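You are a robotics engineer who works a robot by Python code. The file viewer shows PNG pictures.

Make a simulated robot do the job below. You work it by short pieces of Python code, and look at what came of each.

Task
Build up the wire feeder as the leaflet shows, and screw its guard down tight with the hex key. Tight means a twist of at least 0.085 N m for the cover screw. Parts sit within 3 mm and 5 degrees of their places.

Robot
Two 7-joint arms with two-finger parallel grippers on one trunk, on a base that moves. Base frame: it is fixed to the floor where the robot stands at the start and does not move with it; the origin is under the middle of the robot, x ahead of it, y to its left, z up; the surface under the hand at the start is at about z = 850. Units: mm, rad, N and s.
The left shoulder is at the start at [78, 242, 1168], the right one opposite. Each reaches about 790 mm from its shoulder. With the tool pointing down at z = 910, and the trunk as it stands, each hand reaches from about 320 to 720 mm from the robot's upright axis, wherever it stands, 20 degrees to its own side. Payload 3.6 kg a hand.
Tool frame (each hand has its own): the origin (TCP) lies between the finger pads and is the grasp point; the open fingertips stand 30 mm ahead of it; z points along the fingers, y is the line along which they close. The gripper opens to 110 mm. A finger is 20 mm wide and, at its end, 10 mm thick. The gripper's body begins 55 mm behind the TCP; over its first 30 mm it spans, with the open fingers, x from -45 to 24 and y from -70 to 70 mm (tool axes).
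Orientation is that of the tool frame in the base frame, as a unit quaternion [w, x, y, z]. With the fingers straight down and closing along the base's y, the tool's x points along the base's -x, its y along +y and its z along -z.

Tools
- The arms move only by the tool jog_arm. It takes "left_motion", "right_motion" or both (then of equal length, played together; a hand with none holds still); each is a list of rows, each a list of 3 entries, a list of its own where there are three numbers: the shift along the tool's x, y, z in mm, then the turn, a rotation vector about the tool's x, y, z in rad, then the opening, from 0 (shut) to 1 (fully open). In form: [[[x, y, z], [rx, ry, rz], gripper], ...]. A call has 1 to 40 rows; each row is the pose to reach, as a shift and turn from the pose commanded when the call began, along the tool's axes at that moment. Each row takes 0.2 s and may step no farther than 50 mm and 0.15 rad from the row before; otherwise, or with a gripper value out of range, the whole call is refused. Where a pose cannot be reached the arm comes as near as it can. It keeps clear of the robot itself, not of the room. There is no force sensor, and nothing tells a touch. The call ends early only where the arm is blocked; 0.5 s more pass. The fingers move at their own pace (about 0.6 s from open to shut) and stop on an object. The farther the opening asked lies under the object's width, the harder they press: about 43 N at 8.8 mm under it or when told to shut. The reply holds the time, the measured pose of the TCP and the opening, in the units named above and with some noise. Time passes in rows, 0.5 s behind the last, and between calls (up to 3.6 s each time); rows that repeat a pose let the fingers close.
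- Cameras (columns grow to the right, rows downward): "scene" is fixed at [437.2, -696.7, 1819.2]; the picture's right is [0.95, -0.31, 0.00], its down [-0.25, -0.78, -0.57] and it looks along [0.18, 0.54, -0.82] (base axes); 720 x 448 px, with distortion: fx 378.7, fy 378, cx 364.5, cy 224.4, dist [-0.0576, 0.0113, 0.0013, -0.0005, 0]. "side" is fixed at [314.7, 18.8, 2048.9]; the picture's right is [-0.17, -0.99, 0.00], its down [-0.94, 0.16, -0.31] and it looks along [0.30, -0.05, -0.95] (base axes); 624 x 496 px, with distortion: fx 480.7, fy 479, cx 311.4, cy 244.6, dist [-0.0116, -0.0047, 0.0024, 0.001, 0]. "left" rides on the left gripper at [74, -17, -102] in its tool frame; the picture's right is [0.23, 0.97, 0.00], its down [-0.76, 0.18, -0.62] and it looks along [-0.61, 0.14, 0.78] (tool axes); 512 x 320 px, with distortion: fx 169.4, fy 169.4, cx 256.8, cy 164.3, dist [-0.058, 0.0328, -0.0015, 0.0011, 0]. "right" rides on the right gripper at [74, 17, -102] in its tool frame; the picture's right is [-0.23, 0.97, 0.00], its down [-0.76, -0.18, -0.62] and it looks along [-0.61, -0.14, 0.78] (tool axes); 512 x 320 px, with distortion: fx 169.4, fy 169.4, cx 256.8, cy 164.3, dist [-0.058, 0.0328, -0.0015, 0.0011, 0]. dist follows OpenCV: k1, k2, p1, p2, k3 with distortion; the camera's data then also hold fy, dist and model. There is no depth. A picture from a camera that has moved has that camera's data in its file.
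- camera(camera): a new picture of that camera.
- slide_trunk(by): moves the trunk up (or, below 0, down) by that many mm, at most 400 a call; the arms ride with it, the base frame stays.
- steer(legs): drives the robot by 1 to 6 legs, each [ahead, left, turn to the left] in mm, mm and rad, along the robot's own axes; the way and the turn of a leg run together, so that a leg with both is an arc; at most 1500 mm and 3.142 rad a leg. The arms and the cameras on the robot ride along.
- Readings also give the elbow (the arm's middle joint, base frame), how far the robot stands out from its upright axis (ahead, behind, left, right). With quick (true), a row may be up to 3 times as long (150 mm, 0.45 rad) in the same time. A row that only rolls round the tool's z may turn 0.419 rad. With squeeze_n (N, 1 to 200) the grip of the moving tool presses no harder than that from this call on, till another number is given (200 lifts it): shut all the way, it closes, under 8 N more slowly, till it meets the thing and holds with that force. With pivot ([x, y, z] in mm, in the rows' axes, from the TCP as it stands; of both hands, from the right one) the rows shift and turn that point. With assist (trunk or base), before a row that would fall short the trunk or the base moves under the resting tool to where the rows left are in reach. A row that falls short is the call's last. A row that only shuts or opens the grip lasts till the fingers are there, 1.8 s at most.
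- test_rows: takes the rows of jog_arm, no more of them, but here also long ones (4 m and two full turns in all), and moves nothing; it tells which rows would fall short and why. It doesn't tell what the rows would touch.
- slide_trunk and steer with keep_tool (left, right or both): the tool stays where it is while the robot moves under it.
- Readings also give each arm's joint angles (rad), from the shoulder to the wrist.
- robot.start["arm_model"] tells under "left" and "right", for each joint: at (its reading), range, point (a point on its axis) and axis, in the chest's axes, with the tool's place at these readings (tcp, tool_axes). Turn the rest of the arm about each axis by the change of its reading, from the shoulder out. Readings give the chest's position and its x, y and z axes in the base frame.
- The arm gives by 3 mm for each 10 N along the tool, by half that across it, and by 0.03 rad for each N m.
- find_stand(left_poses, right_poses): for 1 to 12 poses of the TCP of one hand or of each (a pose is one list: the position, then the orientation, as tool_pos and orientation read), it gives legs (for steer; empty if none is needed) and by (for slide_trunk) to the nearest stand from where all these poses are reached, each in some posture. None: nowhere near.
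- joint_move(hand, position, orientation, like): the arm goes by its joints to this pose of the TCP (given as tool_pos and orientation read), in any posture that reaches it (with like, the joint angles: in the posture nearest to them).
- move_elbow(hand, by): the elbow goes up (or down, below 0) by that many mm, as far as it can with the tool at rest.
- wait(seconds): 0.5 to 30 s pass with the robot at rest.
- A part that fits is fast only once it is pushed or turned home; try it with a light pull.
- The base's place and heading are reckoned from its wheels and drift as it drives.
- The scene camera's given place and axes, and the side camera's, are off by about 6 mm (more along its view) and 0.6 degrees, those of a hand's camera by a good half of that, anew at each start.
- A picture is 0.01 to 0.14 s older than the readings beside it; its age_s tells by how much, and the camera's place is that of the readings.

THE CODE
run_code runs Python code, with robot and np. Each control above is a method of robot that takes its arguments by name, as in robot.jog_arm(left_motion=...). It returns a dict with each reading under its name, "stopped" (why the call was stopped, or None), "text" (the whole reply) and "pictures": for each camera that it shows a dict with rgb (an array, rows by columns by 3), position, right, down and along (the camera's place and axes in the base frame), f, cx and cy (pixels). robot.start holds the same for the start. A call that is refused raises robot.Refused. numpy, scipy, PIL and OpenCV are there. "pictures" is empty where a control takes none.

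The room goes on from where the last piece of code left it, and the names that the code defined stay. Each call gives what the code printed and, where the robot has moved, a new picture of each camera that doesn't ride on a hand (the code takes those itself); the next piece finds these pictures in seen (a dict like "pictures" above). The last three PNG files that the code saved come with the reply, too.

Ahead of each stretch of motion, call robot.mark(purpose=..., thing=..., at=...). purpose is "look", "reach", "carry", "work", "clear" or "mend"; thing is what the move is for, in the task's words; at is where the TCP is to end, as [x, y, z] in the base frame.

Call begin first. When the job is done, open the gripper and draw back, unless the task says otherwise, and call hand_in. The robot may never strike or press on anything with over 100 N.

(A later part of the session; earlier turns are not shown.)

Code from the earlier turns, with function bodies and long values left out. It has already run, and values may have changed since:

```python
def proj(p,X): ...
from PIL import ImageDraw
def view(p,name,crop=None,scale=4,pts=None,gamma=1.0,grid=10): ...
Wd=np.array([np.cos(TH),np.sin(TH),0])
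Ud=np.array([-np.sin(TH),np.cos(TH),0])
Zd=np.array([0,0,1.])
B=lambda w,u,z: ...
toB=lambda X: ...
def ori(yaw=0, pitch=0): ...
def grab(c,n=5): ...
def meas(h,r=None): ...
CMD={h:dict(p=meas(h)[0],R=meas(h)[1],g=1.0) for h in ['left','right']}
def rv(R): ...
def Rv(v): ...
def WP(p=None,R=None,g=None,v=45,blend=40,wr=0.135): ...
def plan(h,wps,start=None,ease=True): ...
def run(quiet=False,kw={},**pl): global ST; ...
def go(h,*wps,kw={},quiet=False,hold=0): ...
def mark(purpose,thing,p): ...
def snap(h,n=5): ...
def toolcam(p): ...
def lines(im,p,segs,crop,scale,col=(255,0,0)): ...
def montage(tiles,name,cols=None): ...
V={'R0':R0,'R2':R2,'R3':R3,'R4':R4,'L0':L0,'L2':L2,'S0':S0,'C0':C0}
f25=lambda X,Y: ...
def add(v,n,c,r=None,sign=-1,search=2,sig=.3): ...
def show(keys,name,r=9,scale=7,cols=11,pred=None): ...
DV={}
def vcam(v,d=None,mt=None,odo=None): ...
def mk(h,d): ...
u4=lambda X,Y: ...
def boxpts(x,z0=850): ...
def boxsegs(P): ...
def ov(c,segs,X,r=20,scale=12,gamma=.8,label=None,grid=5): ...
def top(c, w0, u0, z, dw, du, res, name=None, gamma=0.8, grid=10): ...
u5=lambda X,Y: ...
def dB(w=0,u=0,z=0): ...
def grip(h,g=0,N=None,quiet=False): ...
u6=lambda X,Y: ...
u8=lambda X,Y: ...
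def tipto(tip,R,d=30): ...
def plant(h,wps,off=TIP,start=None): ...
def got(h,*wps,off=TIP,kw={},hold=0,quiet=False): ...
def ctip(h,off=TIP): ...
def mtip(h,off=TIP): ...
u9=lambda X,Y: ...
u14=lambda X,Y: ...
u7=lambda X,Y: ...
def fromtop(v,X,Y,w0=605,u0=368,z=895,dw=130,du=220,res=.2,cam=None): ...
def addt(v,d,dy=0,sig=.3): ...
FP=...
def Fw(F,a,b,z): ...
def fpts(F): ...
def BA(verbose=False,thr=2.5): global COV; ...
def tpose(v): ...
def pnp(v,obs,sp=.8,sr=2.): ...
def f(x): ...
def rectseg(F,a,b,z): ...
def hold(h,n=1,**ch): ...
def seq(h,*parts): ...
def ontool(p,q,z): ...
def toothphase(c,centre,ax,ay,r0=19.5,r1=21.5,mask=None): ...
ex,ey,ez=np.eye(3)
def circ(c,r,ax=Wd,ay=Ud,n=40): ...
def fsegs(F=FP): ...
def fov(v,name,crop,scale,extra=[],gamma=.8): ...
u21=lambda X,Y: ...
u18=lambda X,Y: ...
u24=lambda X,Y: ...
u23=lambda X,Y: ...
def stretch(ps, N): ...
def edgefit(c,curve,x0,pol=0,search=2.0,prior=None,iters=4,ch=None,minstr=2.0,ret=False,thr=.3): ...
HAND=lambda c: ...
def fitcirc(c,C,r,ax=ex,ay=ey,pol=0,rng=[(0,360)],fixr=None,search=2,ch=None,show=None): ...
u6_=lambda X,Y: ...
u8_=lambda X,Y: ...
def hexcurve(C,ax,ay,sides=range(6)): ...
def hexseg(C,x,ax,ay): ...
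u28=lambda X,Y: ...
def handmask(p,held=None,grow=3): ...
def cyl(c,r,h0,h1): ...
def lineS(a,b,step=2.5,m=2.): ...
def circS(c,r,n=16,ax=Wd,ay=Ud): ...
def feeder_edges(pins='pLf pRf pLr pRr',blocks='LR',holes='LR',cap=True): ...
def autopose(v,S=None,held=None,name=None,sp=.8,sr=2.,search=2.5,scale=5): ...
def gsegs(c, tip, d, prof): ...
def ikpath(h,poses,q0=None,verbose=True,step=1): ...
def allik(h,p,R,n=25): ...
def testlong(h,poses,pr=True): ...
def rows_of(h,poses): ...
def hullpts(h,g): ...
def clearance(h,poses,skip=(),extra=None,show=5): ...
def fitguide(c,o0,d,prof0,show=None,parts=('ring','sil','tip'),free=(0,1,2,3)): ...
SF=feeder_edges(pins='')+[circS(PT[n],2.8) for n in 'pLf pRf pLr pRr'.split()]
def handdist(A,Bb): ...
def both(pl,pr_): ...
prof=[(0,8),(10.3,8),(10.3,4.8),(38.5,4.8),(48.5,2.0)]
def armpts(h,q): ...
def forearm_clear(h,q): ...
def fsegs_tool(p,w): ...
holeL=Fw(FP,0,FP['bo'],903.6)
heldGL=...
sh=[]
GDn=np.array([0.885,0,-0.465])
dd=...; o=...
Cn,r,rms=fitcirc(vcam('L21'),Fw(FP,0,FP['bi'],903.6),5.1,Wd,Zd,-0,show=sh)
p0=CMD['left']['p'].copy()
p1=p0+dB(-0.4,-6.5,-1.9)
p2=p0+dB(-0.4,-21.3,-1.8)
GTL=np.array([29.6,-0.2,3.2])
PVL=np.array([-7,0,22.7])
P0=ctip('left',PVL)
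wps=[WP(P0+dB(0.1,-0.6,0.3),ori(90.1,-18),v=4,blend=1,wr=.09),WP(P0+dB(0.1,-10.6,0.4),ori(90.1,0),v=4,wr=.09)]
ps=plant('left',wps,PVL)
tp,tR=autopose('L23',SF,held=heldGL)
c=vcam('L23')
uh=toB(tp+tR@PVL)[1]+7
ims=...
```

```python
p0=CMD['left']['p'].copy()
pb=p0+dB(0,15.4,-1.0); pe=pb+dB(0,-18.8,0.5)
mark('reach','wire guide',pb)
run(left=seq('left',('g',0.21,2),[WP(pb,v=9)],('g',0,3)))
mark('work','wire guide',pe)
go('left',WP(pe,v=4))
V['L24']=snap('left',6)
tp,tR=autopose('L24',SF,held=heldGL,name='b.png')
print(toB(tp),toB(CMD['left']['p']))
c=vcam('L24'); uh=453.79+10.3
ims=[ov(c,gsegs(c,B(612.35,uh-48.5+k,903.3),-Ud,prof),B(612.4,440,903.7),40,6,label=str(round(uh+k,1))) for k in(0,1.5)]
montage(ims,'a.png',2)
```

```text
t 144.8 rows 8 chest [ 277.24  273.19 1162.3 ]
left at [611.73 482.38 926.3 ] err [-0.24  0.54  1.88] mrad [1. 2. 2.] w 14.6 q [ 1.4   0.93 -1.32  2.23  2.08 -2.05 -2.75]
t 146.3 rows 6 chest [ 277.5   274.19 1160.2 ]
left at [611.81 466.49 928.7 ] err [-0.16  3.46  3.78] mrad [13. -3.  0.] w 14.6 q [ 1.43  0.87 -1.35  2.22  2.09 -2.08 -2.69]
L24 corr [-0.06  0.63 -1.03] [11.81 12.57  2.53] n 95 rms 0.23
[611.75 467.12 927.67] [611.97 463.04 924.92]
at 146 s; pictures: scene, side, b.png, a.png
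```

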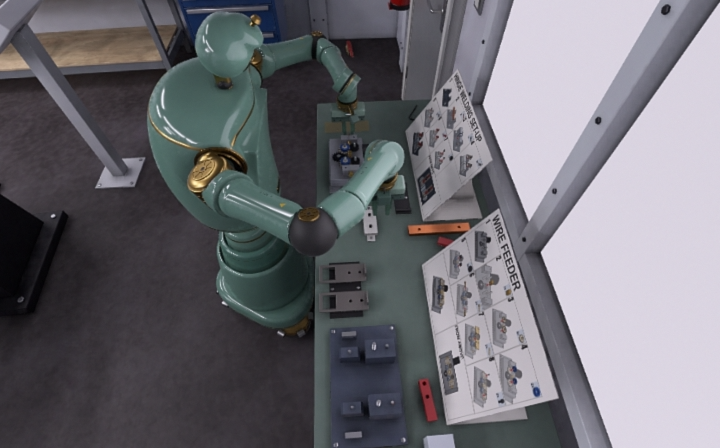

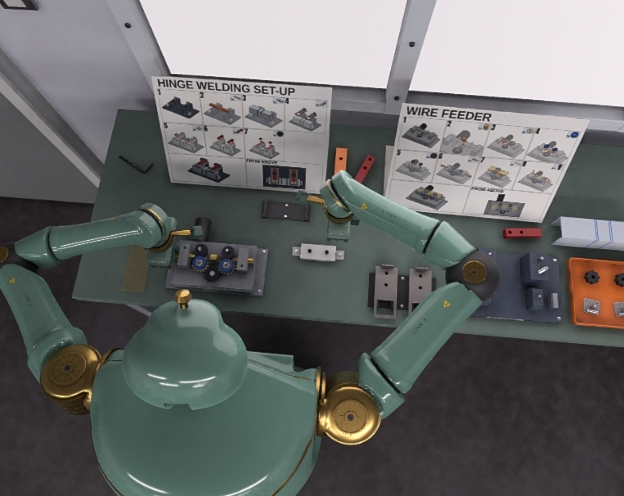

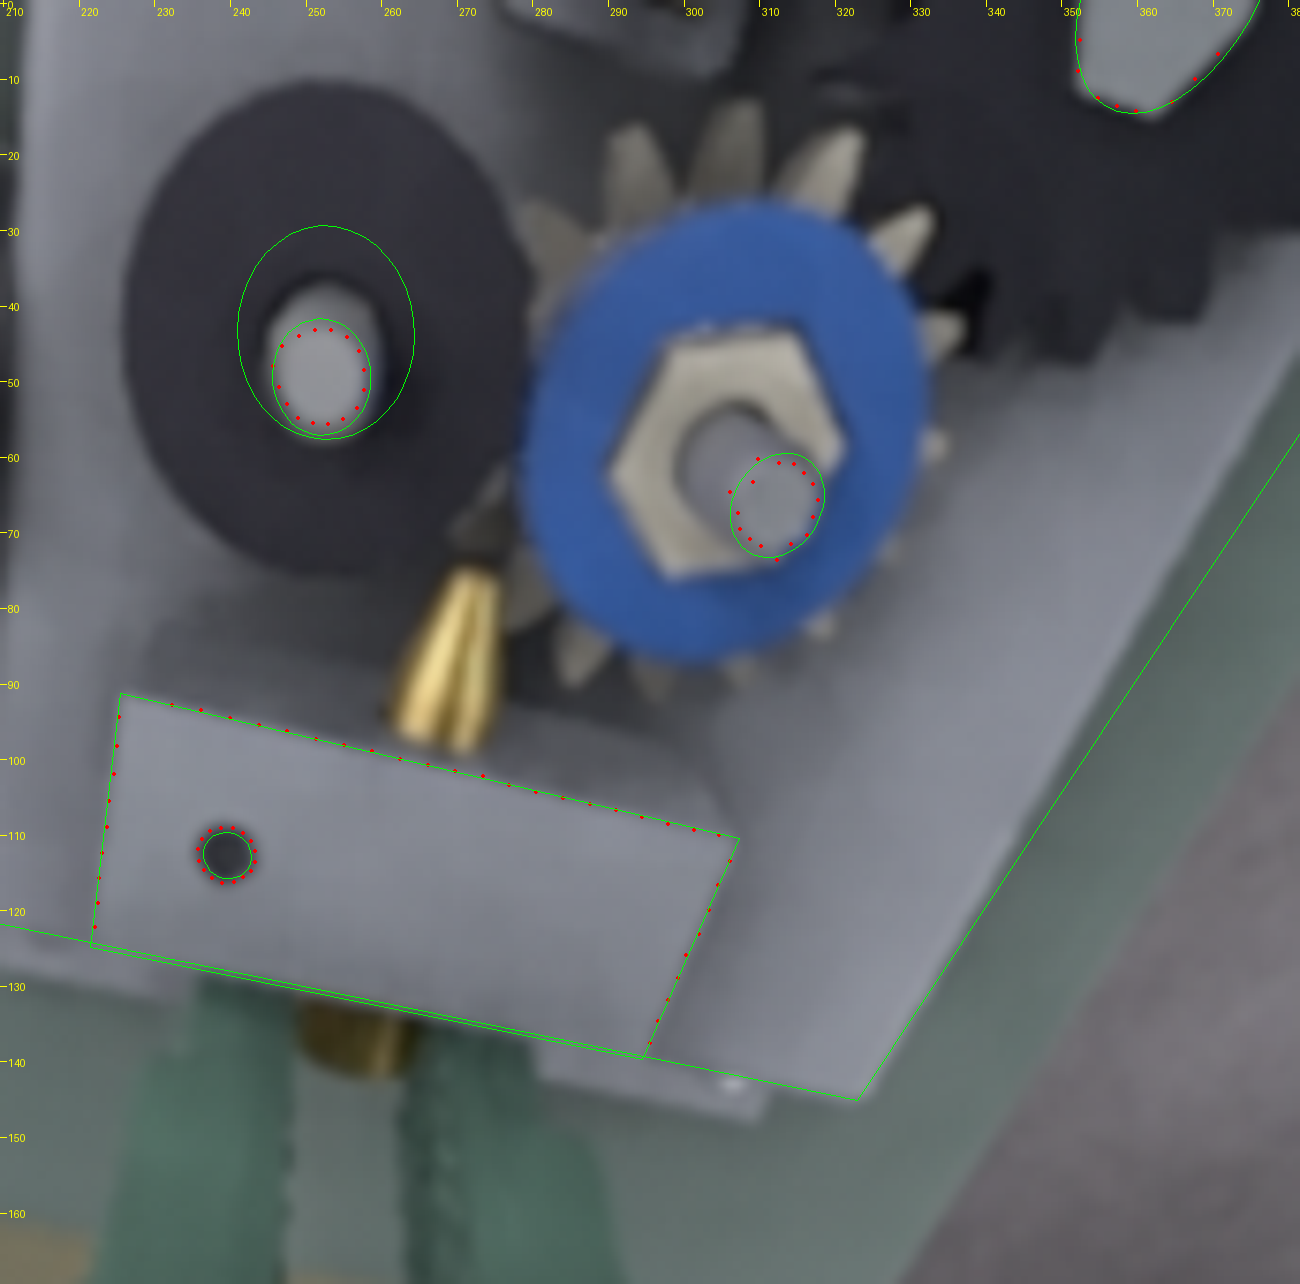

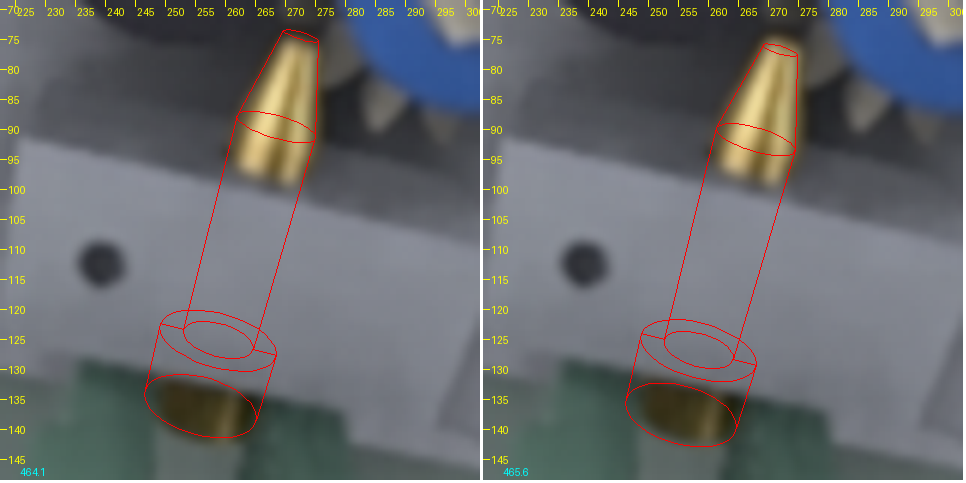

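```python
ctr=B(613,572,852)
out=[]
for v in V:
    c=vcam(v); 
    if (ctr-c['position'])@c['along']<20: continue
    q=proj(c,[B(530,545,852),B(698,600,852),ctr])
    H,W=V[v]['rgb'].shape[:2]
    if (q[:,0]>0).all() and (q[:,0]<W).all() and (q[:,1]>0).all() and (q[:,1]<H).all(): out.append((v,round(np.linalg.norm(ctr-c['position'])),np.round(q[2])))
print(out)
```

```text
[('R0', 789, array([480., 120.])), ('L0', 585, array([284., 165.])), ('S0', 1319, array([140., 256.])), ('C0', 1494, array([348., 126.])), ('C2', 1492, array([348., 126.])), ('S2', 1318, array([140., 256.])), ('L6', 310, array([336., 165.])), ('L7', 306, array([338., 169.])), ('L8', 286, array([346., 183.])), ('L9', 319, array([334., 163.])), ('R43', 408, array([128.,  69.])), ('R44', 375, array([111.,  70.])), ('R45', 374, array([111.,  71.])), ('R46', 391, array([132.,  90.])), ('L21', 232, array([249., 135.])), ('L22', 250, array([246., 145.])), ('L23', 251, array([238., 183.])), ('L24', 251, array([239., 180.]))]
at 146 s; pictures: none, as the robot has not moved
```

```python
V['S5']=grab('side',10); DV['S5']=DV.get('S2',np.zeros(6))
print([k for k in V if k[0] in 'SC'],{k:np.round(DV[k],1) for k in DV if k[0] in 'SC'})
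print([(v,toB(V[v]['tp']).round()) for v in V if v[0]=='L'])
ims=[]
for v in('S2','L6','L8','L21','L17','L10'):
    im=top(vcam(v),613,572,853,200,90,0.25,None,1.0); a=np.asarray(im).astype(float); 
    ImageDraw.Draw(im).text((150,780),v,fill=(0,255,255)); ims.append(im)
montage(ims[:3],'a.png',3); montage(ims[3:],'b.png',3)
```

```text
['S0', 'C0', 'C2', 'S2', 'S5'] {'S0': array([ 1. ,  0. , -6.2,  1.3,  0.1,  4.8]), 'C0': array([-2.5, -4.4, -4.6,  3.4, -8.1, -4. ]), 'C2': array([-0.7, -2.8, -5.2,  2.6, -7.8, -1.8]), 'S2': array([ 3.3,  0.1, -7.2,  0.8,  1.8,  6.2]), 'S5': array([ 3.3,  0.1, -7.2,  0.8,  1.8,  6.2])}
[('L0', array([ 396.,  354., 1199.])), ('L2', array([ 691.,  513., 1198.])), ('L3', array([764., 636., 921.])), ('L4', array([766., 644., 890.])), ('L5', array([767., 644., 889.])), ('L6', array([598., 406., 970.])), ('L7', array([595., 403., 959.])), ('L8', array([595., 402., 929.])), ('L9', array([595., 402., 978.])), ('L10', array([778., 476., 914.])), ('L11', array([778., 476., 914.])), ('L12', array([780., 474., 879.])), ('L13', array([780., 475., 879.])), ('L14', array([629., 404., 961.])), ('L15', array([629., 403., 950.])), ('L16', array([629., 404., 941.])), ('L17', array([629., 402., 986.])), ('L18', array([526., 146., 903.])), ('L19', array([526., 119., 876.])), ('L20', array([528., 119., 873.])), ('L21', array([612., 491., 922.])), ('L22', array([611., 468., 922.])), ('L23', array([612., 466., 926.])), ('L24', array([612., 466., 929.]))]
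at 146 s; pictures: a.png, b.png
```

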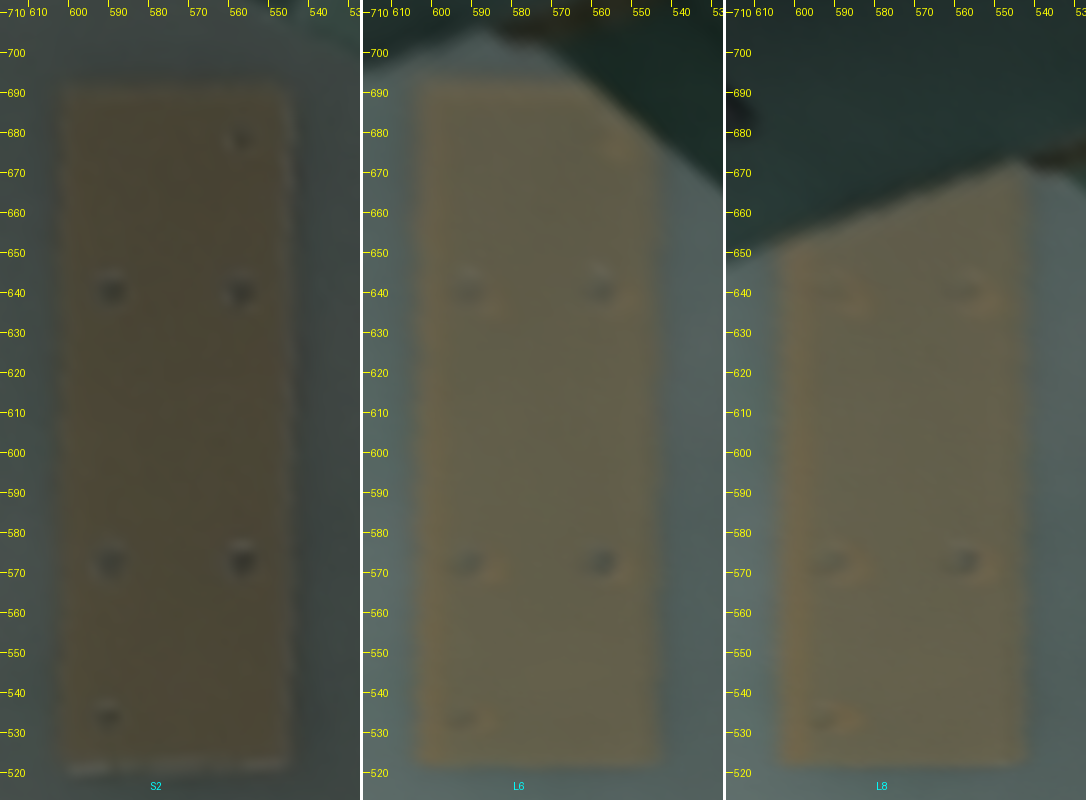

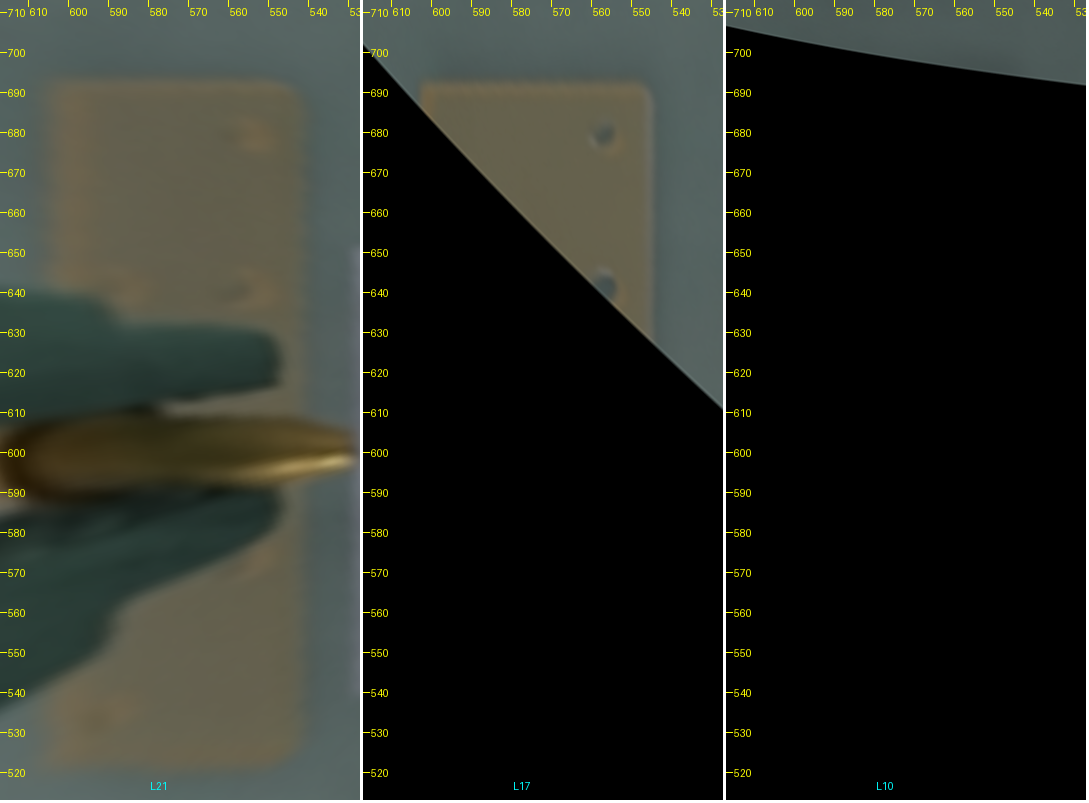

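```python
kc=B(868,635,852)
out=[]
for v in V:
    c=vcam(v)
    if (kc-c['position'])@c['along']<20: continue
    q=proj(c,[B(888,677,852),B(848,602,852),B(870,580,852)])
    H,W=V[v]['rgb'].shape[:2]
    if (q[:,0]>0).all() and (q[:,0]<W).all() and (q[:,1]>0).all() and (q[:,1]<H).all(): out.append((v,round(np.linalg.norm(kc-c['position'])),np.round(q[1])))
print(out)
ims=[]
for v in [o[0] for o in sorted(out,key=lambda o:o[1])][:7]+['S5']:
    im=top(vcam(v),868,630,853,110,150,0.33,None,.7); ImageDraw.Draw(im).text((150,310),v,fill=(0,255,255)); ims.append(im)
montage(ims,'a.png',3)
```

```text
[('R0', 929, array([429., 181.])), ('R2', 733, array([472.,  88.])), ('L0', 766, array([259., 206.])), ('L2', 531, array([273., 135.])), ('S0', 1424, array([146., 174.])), ('C0', 1566, array([408., 119.])), ('C2', 1564, array([408., 119.])), ('S2', 1422, array([146., 173.])), ('L3', 245, array([209., 167.])), ('L4', 211, array([170., 156.])), ('L5', 211, array([171., 156.])), ('L6', 481, array([270., 233.])), ('L7', 479, array([271., 236.])), ('L8', 468, array([272., 249.])), ('L9', 489, array([270., 230.])), ('L10', 276, array([364., 163.])), ('L11', 276, array([364., 163.])), ('L12', 255, array([382., 181.])), ('L13', 256, array([381., 180.])), ('L21', 373, array([ 73., 113.])), ('L22', 388, array([ 85., 124.])), ('L23', 381, array([ 67., 171.])), ('L24', 382, array([ 69., 168.])), ('S5', 1422, array([146., 173.]))]
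at 146 s; pictures: a.png
```

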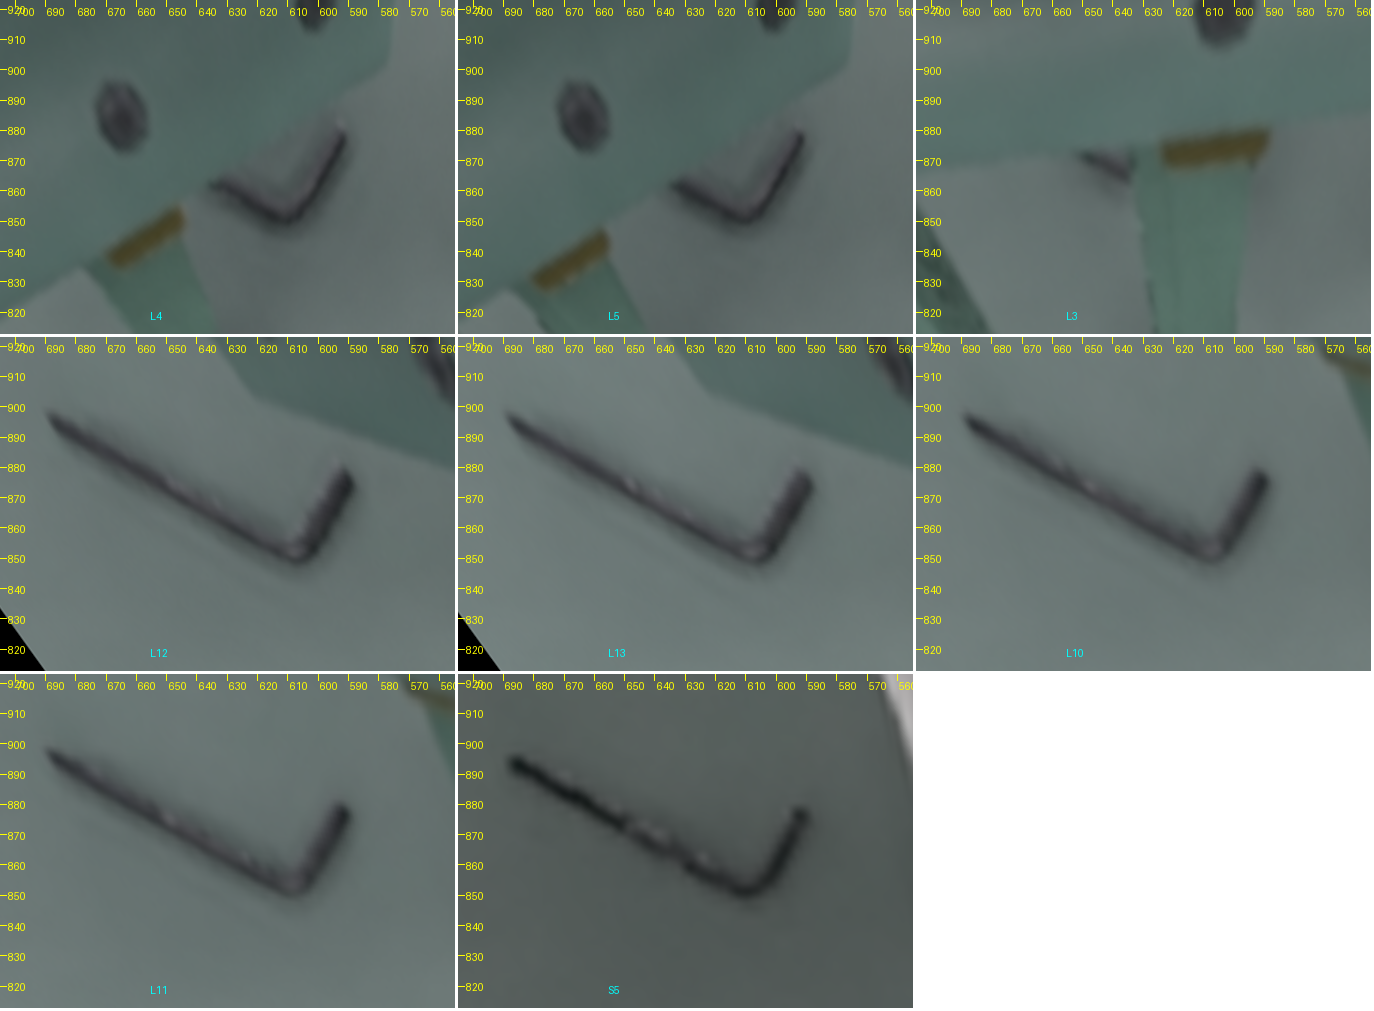

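```python
pl=CMD['left']['p'].copy()
GC=B(606.8,573.5,852)
ph=np.r_[GC[:2],850+30+26]
a1=seq('left',[WP(pl+dB(0,3.5,1.5),g=0.22,v=4)],('g',0.22,1))
c0=dict(a1[-1]); a2=plan('left',[WP(pl+dB(0,16,22),v=20,blend=10,g=0.25),WP(B(608,545,950),ori(150),g=0.6,wr=.14),WP(ph,ori(180),g=0.68,v=25,wr=.14)],c0)
clearance('left',a2,extra={'head':((604,621),(453,465),(895,912))}); ikpath('left',a1+a2)
t=robot.test_rows(left_motion=rows_of('left',a1+a2))['text']; print(t,len(a2))
if t.startswith('every'):
    mark('clear','wire guide',a1[-1]['p']); run(left=a1,quiet=True)
    mark('reach','guard',np.r_[GC[:2],880]); run(left=a2)
    V['L25']=snap('left',8)
    view(V['L25'],'a.png',None,2.5,gamma=.8,grid=20)
    top(vcam('L25'),613,572,854,200,90,0.2,'b.png',1.0)
```

```text
clear: [('head', 'finger', 3.7, 0), ('blkL', 'finger', 7.3, 0), ('body', 'finger', 13.9, 0), ('guard', 'finger', 23.1, 13), ('table', 'finger', 26.0, 13)]
left worst 0.00 end q [ 1.45  1.23 -1.46  2.22  1.96 -1.81 -1.58] margin 0.26
every row is in reach 14
t 150.6 rows 14 chest [ 276.5   272.07 1160.7 ]
left at [606.51 574.09 907.4 ] err [-0.29  0.59  1.4 ] mrad [-2.  4.  4.] w 74.4 q [ 1.43  1.24 -1.44  2.22  1.97 -1.81 -1.58]
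at 151 s; pictures: scene, side, a.png, b.png
```

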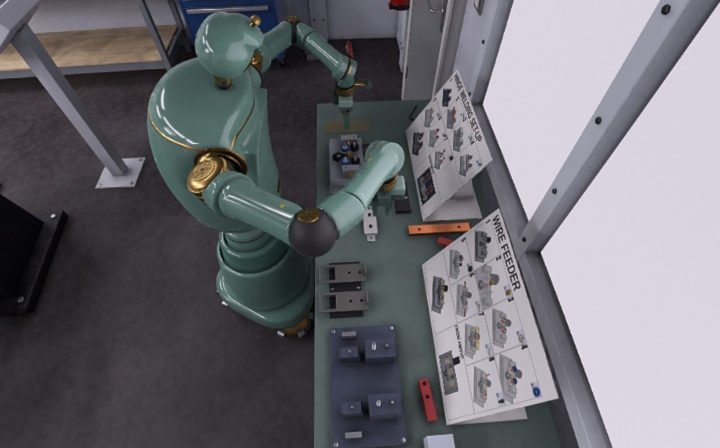

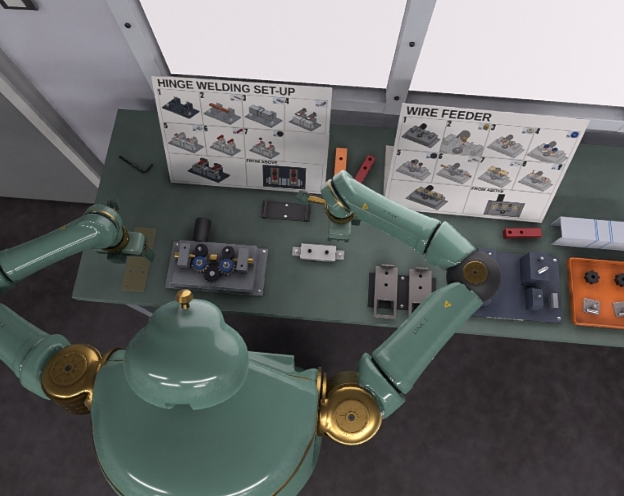

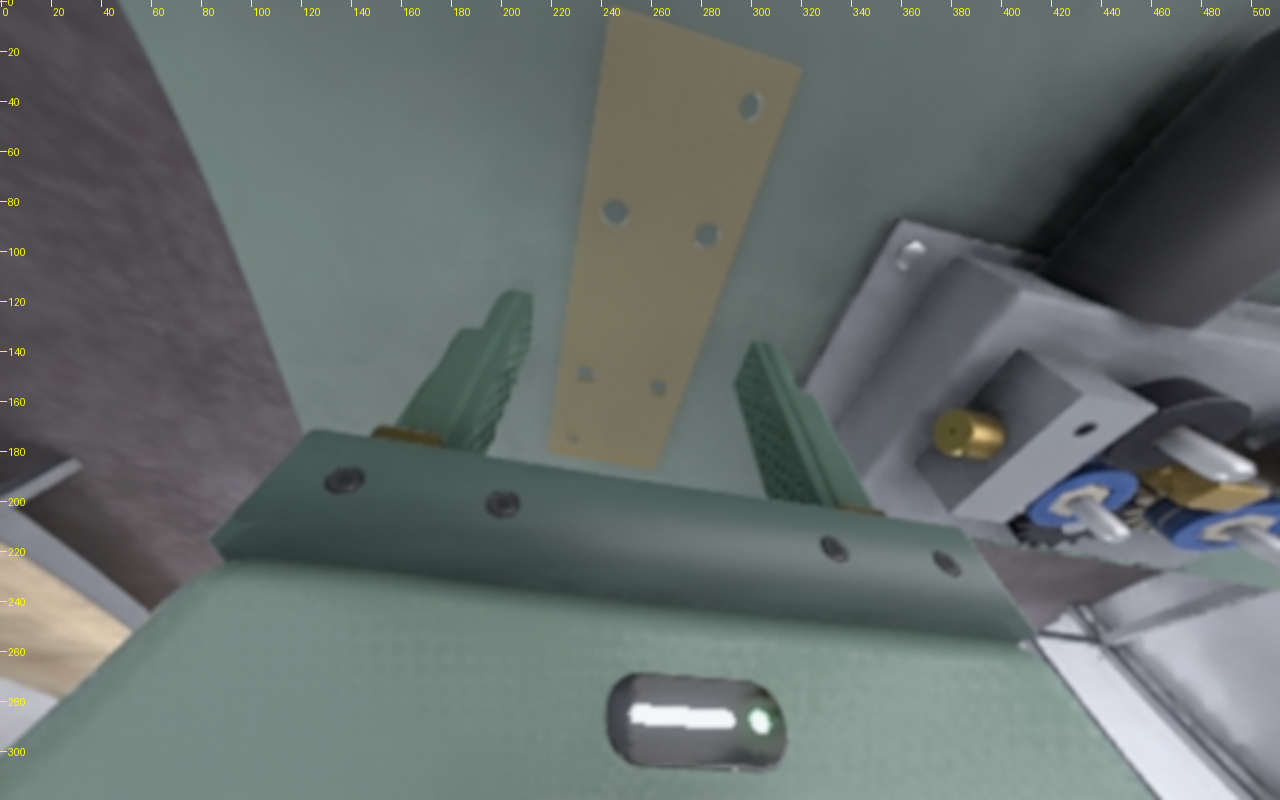

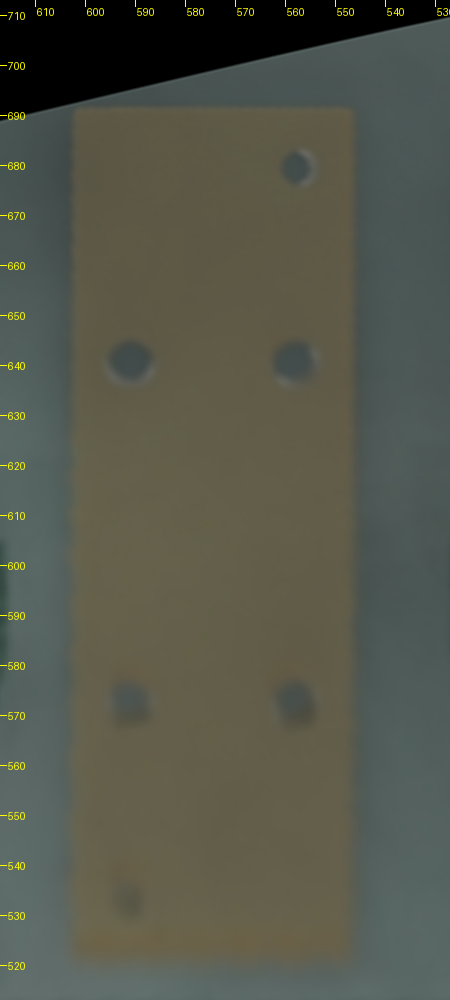

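```python
GH=[(34.07,16.56,4.4),(34.07,-16.56,4.4),(-34.07,16.56,4.4),(-34.07,-16.56,4.4),(73.1,-16.94,3.4),(-73.1,16.94,3.4)]
def guardS(o,ax,ay,L=85.1,Wh=28.2,holes=GH,edges=(0,1,2,3)):
    k=[o+ax*a+ay*b for a,b in((L,Wh),(L,-Wh),(-L,-Wh),(-L,Wh),(L,Wh))]
    S=[]
    for i in edges:
        t=np.linspace(.04,.96,40 if i%2 else 20)[:,None]; S.append((k[i]+t*(k[i+1]-k[i]),np.tile((k[i+1]-k[i])/np.linalg.norm(k[i+1]-k[i]),(len(t),1))))
    an=np.radians(np.arange(0,360,20))[:,None]
    for a,b,r in holes: S.append((o+ax*a+ay*b+r*(np.cos(an)*ax+np.sin(an)*ay),-np.sin(an)*ax+np.cos(an)*ay))
    return np.concatenate([s[0] for s in S]),np.concatenate([s[1] for s in S])
def guardsegs(o,ax,ay,L=85.1,Wh=28.2):
    return [[o+ax*a+ay*b for a,b in((L,Wh),(L,-Wh),(-L,-Wh),(-L,Wh),(L,Wh))]]+[circ(o+ax*a+ay*b,r,ax,ay) for a,b,r in GH]
amber=lambda im:(im[...,0]-im[...,2])
def fitguard(c,o,ax,ay,x0=None,free=(0,1,2,3),mask=None,holes=GH[:2]+GH[4:5],edges=(0,1,2,3),search=2.5):
    n=np.cross(ax,ay)
    def pose(x):
        Rr=Rv(n*x[3]/1000+ax*x[4]/1000+ay*x[5]/1000); return o+ax*x[0]+ay*x[1]+n*x[2],Rr@ax,Rr@ay
    P,T=guardS(o,ax,ay,holes=holes,edges=edges); q=np.round(proj(c,P)).astype(int); ok=(q[:,0]>4)&(q[:,0]<507)&(q[:,1]>4)&(q[:,1]<315)
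    if mask is not None: ok[ok]=~mask[q[ok,1],q[ok,0]]
    def cur(x):
        P,T=guardS(*pose(x),holes=holes,edges=edges); return P[ok],T[ok]
    wt=np.array([(.02 if i<3 else .002) if i in free else 20 for i in range(6)])
    x,rms,E=edgefit(c,cur,np.zeros(6),0,search,prior=lambda x:x*wt,ret=True,minstr=1.5)
    return pose(x),x,rms,E
c=vcam('L25')
(go_,gax,gay),x,rms,E=fitguard(c,B(606.4,574.2,854),Wd,Ud,mask=handmask(V['L25']))
print(toB(go_),x,rms)
cr=(200,0,330,195); lines(view(c,None,cr,6,E,.8),c,guardsegs(go_,gax,gay),cr,6,(0,255,0)).save('a.png')
```

```text
[606.51 574.57 854.33] [ 0.11  0.37  0.33 -1.8   0.    0.  ] 0.5233026625925938
at 151 s; pictures: a.png
```

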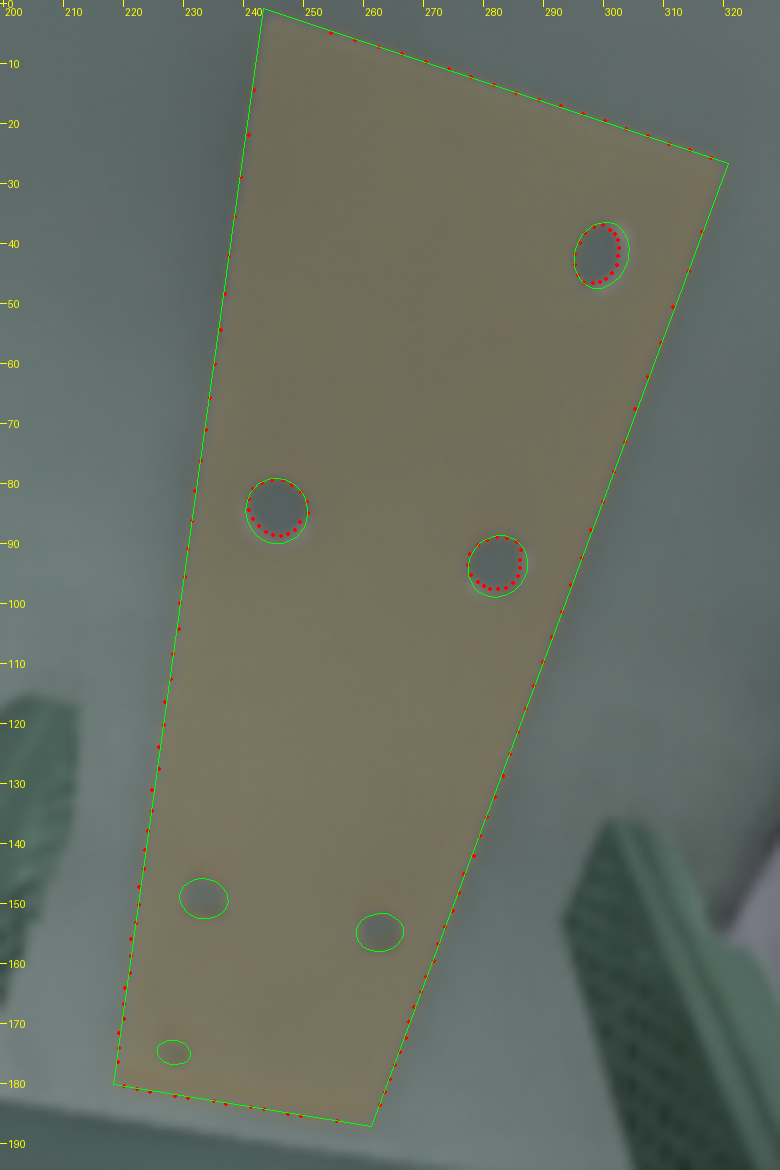

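```python
pg=B(606.6,574.0,878.2)
mark('reach','guard',pg)
go('left',WP(pg+dB(0,0,5),ori(179.8),g=0.62,v=14,blend=2),WP(pg,v=3))
V['L26']=snap('left',8)
(go2,gax2,gay2),x,rms,E=fitguard(vcam('L26'),go_,gax,gay,mask=handmask(V['L26']),holes=[],edges=(1,2,3))
tp,tR=meas('left'); print(toB(go2),x,rms,tR.T@(go2-tp))
cr=(190,0,340,200); lines(view(V['L26'],None,cr,6,E,.8),vcam('L26'),guardsegs(go2,gax2,gay2),cr,6,(0,255,0)).save('a.png')
```

```text
t 152.1 rows 5 chest [ 276.33  271.92 1160.7 ]
left at [605.06 573.3  880.6 ] err [-1.54 -0.7   2.4 ] mrad [ 2.  2. -2.] w 67.7 q [ 1.36  1.22 -1.45  2.2   1.87 -1.75 -1.62]
[606.51 573.97 854.56] [-0.   -0.6   0.23 -0.75 -0.    0.  ] 0.13690871341005445 [ 1.5  -0.63 26.03]
at 152 s; pictures: scene, side, a.png
```

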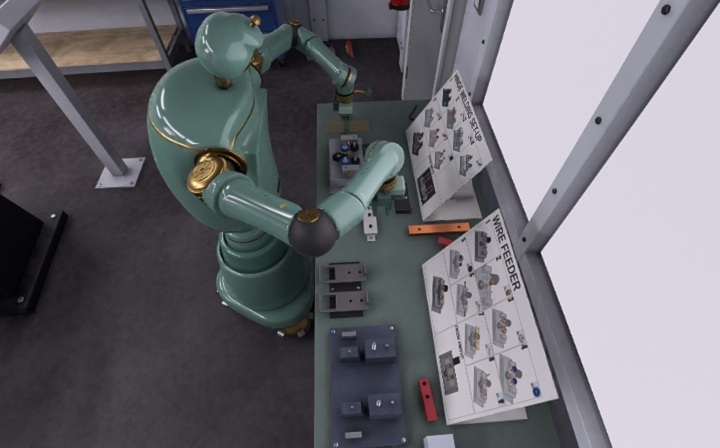

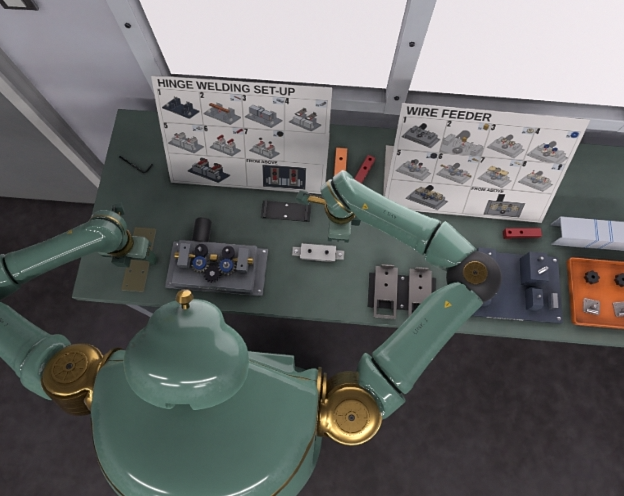

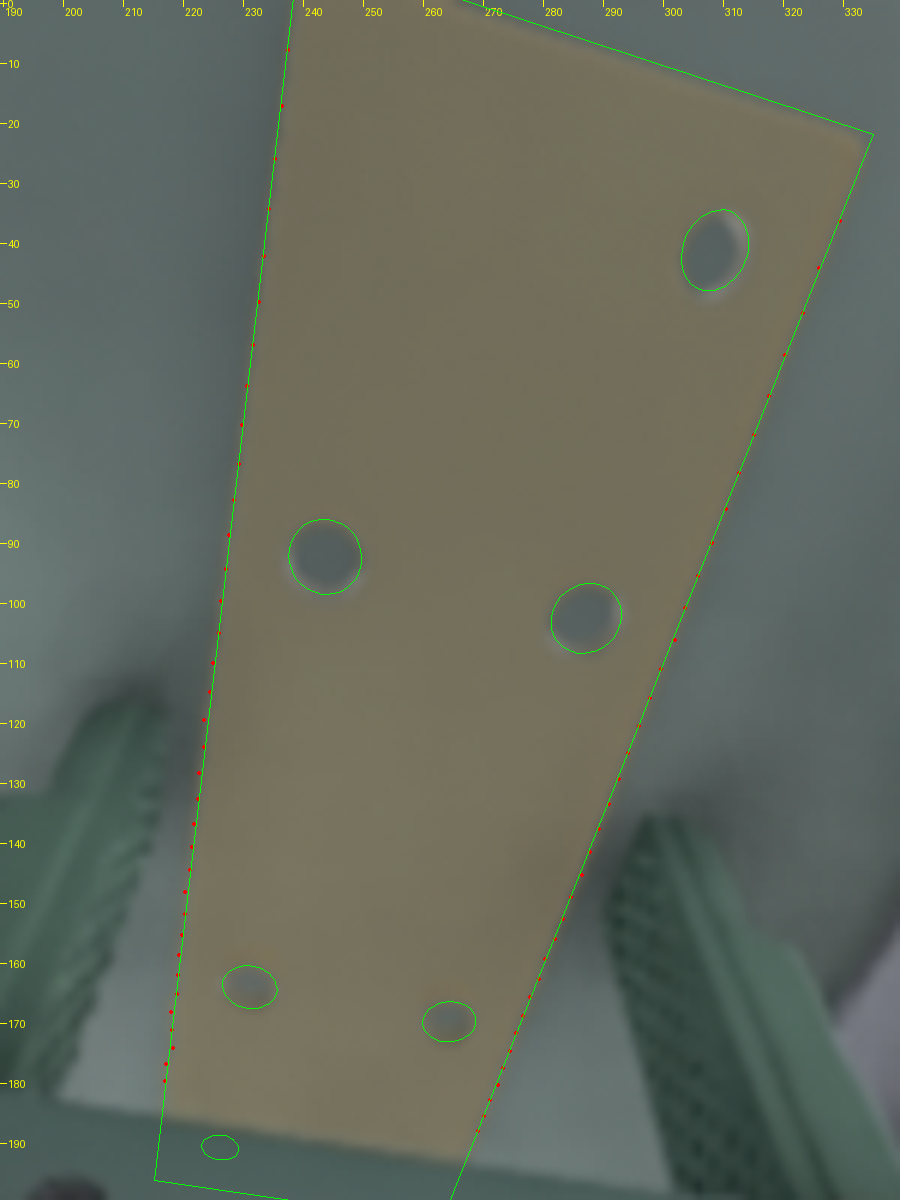

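```python
pg=CMD['left']['p']+dB(0.5,0.3,-0.9)
mark('reach','guard',pg)
run(left=seq('left',[WP(pg,v=3)],('g',0.45,1),('g',0.35,3)))
pl_=pg+dB(0,0,20)
mark('carry','guard',B(612.5,368.7,945))
go('left',WP(pl_,v=10))
V['L27']=snap('left',8)
tc=toolcam(V['L27'])
(gto,gtx,gty),x,rms,E=fitguard(tc,np.array([0.5,0,26.]),ex,-ey,free=(0,1,2,3,4,5),mask=handmask(V['L27']),holes=[],edges=(0,1,2,3),search=3)
print(gto,gtx,gty,x,rms)
cr=(190,0,340,200); lines(view(V['L27'],None,cr,6,E,.8),tc,guardsegs(gto,gtx,gty),cr,6,(0,255,0)).save('a.png')
```

```text
t 153.5 rows 5 chest [ 276.02  271.95 1160.7 ]
left at [606.43 575.21 880.6 ] err [-0.67  0.91  3.3 ] mrad [ 0.  0. -2.] w 54.7 q [ 1.36  1.22 -1.45  2.2   1.86 -1.75 -1.62]
t 154.5 rows 3 chest [ 276.38  272.14 1160.7 ]
left at [606.21 575.25 898.7 ] err [-0.89  0.95  1.4 ] mrad [ 0.  0. -2.] w 54.7 q [ 1.4   1.23 -1.44  2.21  1.93 -1.8  -1.6 ]
[ 1.14 -0.05 27.05] [ 1.   -0.   -0.01] [-0.   -1.    0.02] [  0.64   0.05  -1.05   2.74 -17.3   -5.22] 0.10493881712704088
at 155 s; pictures: scene, side, a.png
```

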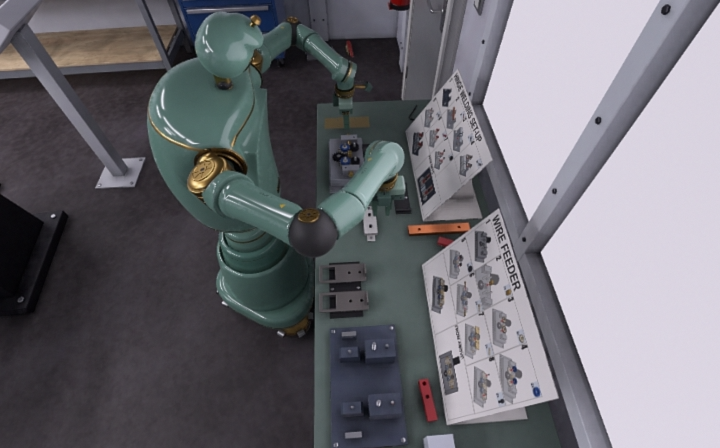

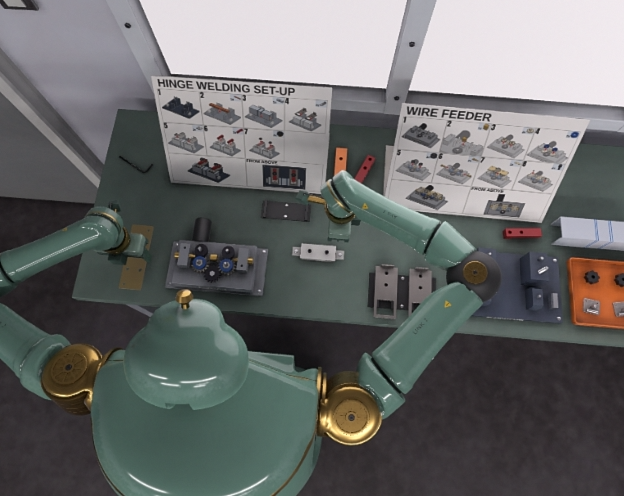

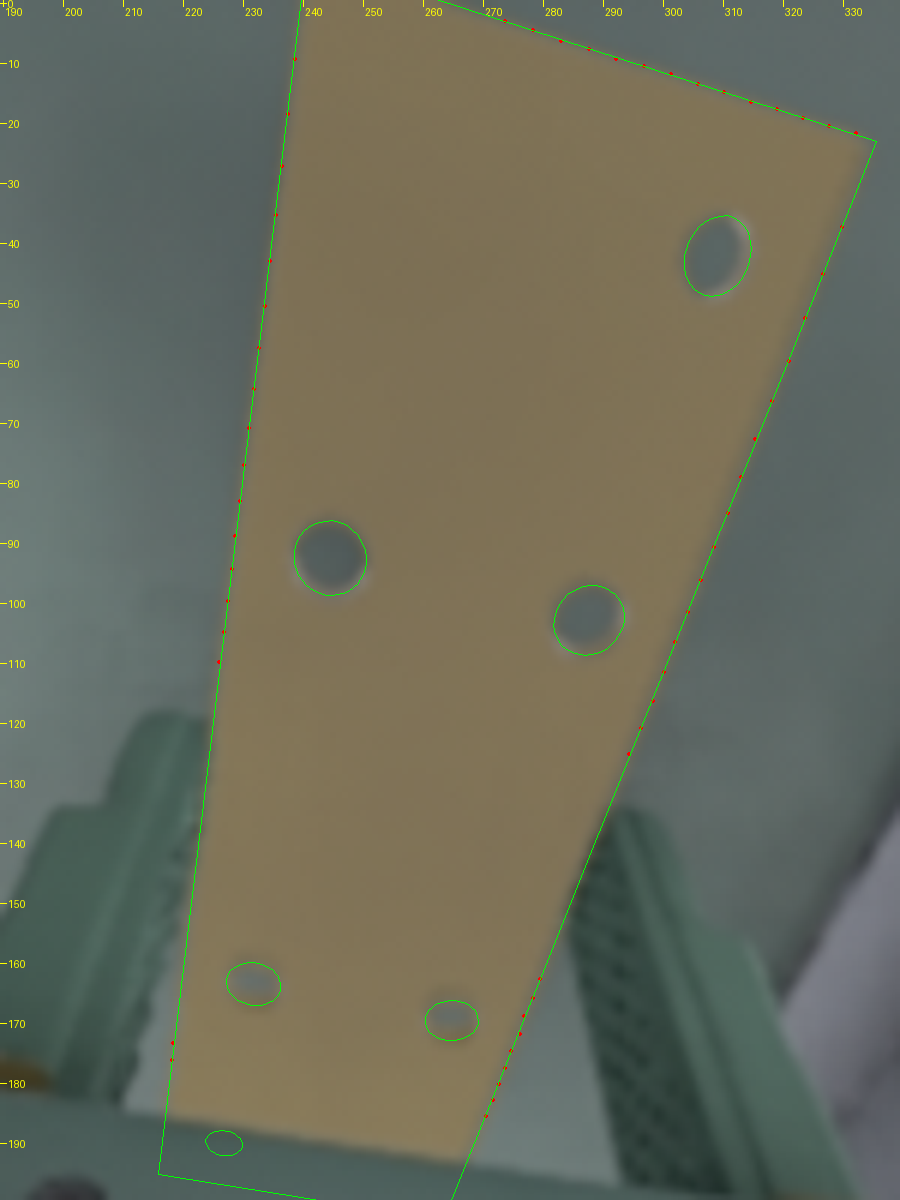

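```python
(gto,gtx,gty),x,rms,E=fitguard(tc,np.array([0.5,0,26.5]),ex,-ey,free=(0,1,2,3),mask=handmask(V['L27']),holes=[],edges=(0,1,2,3),search=3); print(gto,x,rms)
Rg=ori(270.1-0.15)
ph=Fw(FP,0,0,961)-Rg@np.array([gto[0],gto[1],0])
ps=plan('left',[WP(B(607,565,965),ori(186),v=30,blend=25,wr=.12),WP(B(611,430,985),ori(250),v=35,wr=.12),WP(ph+dB(0,4,12),Rg,v=25,blend=8,wr=.12),WP(ph,v=8)])
low=[]
for q in ps:
    X=toB(q['p']+np.array([[a,b,31] for a in np.linspace(-85,85,9) for b in(-28,28)])@q['R'].T); m=X[:,1]<470
    low.append(X[m,2].min() if m.any() else np.nan)
print(np.round(low)); ikpath('left',ps); print(handdist(ps,[CMD['right']]).min())
t=robot.test_rows(left_motion=rows_of('left',ps))['text']; print(t,len(ps))
if t.startswith('every') and np.nanmin(low)>928:
    mark('carry','guard',ph-15*Zd); run(left=ps)
    V['L28']=snap('left',8)
    view(V['L28'],'b.png',(150,0,380,200),5.5,gamma=.8)
```

```text
[ 1.16  0.   26.59] [ 0.66 -0.   -0.09  2.65 -0.   -0.  ] 0.12183310777278732
[ nan  nan  nan  nan  nan 941. 943. 945. 947. 950. 951. 951. 950. 947. 942. 934. 930.]
left worst 0.00 end q [ 1.86  0.56 -1.72  2.11  2.15 -1.73  0.51] margin 0.26
143.0
every row is in reach 17
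t 158.3 rows 17 chest [ 276.55  271.88 1160.7 ]
left at [613.67 366.99 965.  ] err [ 1.18 -0.57  4.  ] mrad [-6. -1. -3.] w 54.7 q [ 1.85  0.56 -1.71  2.11  2.15 -1.75  0.51]
at 158 s; pictures: scene, side, b.png
```

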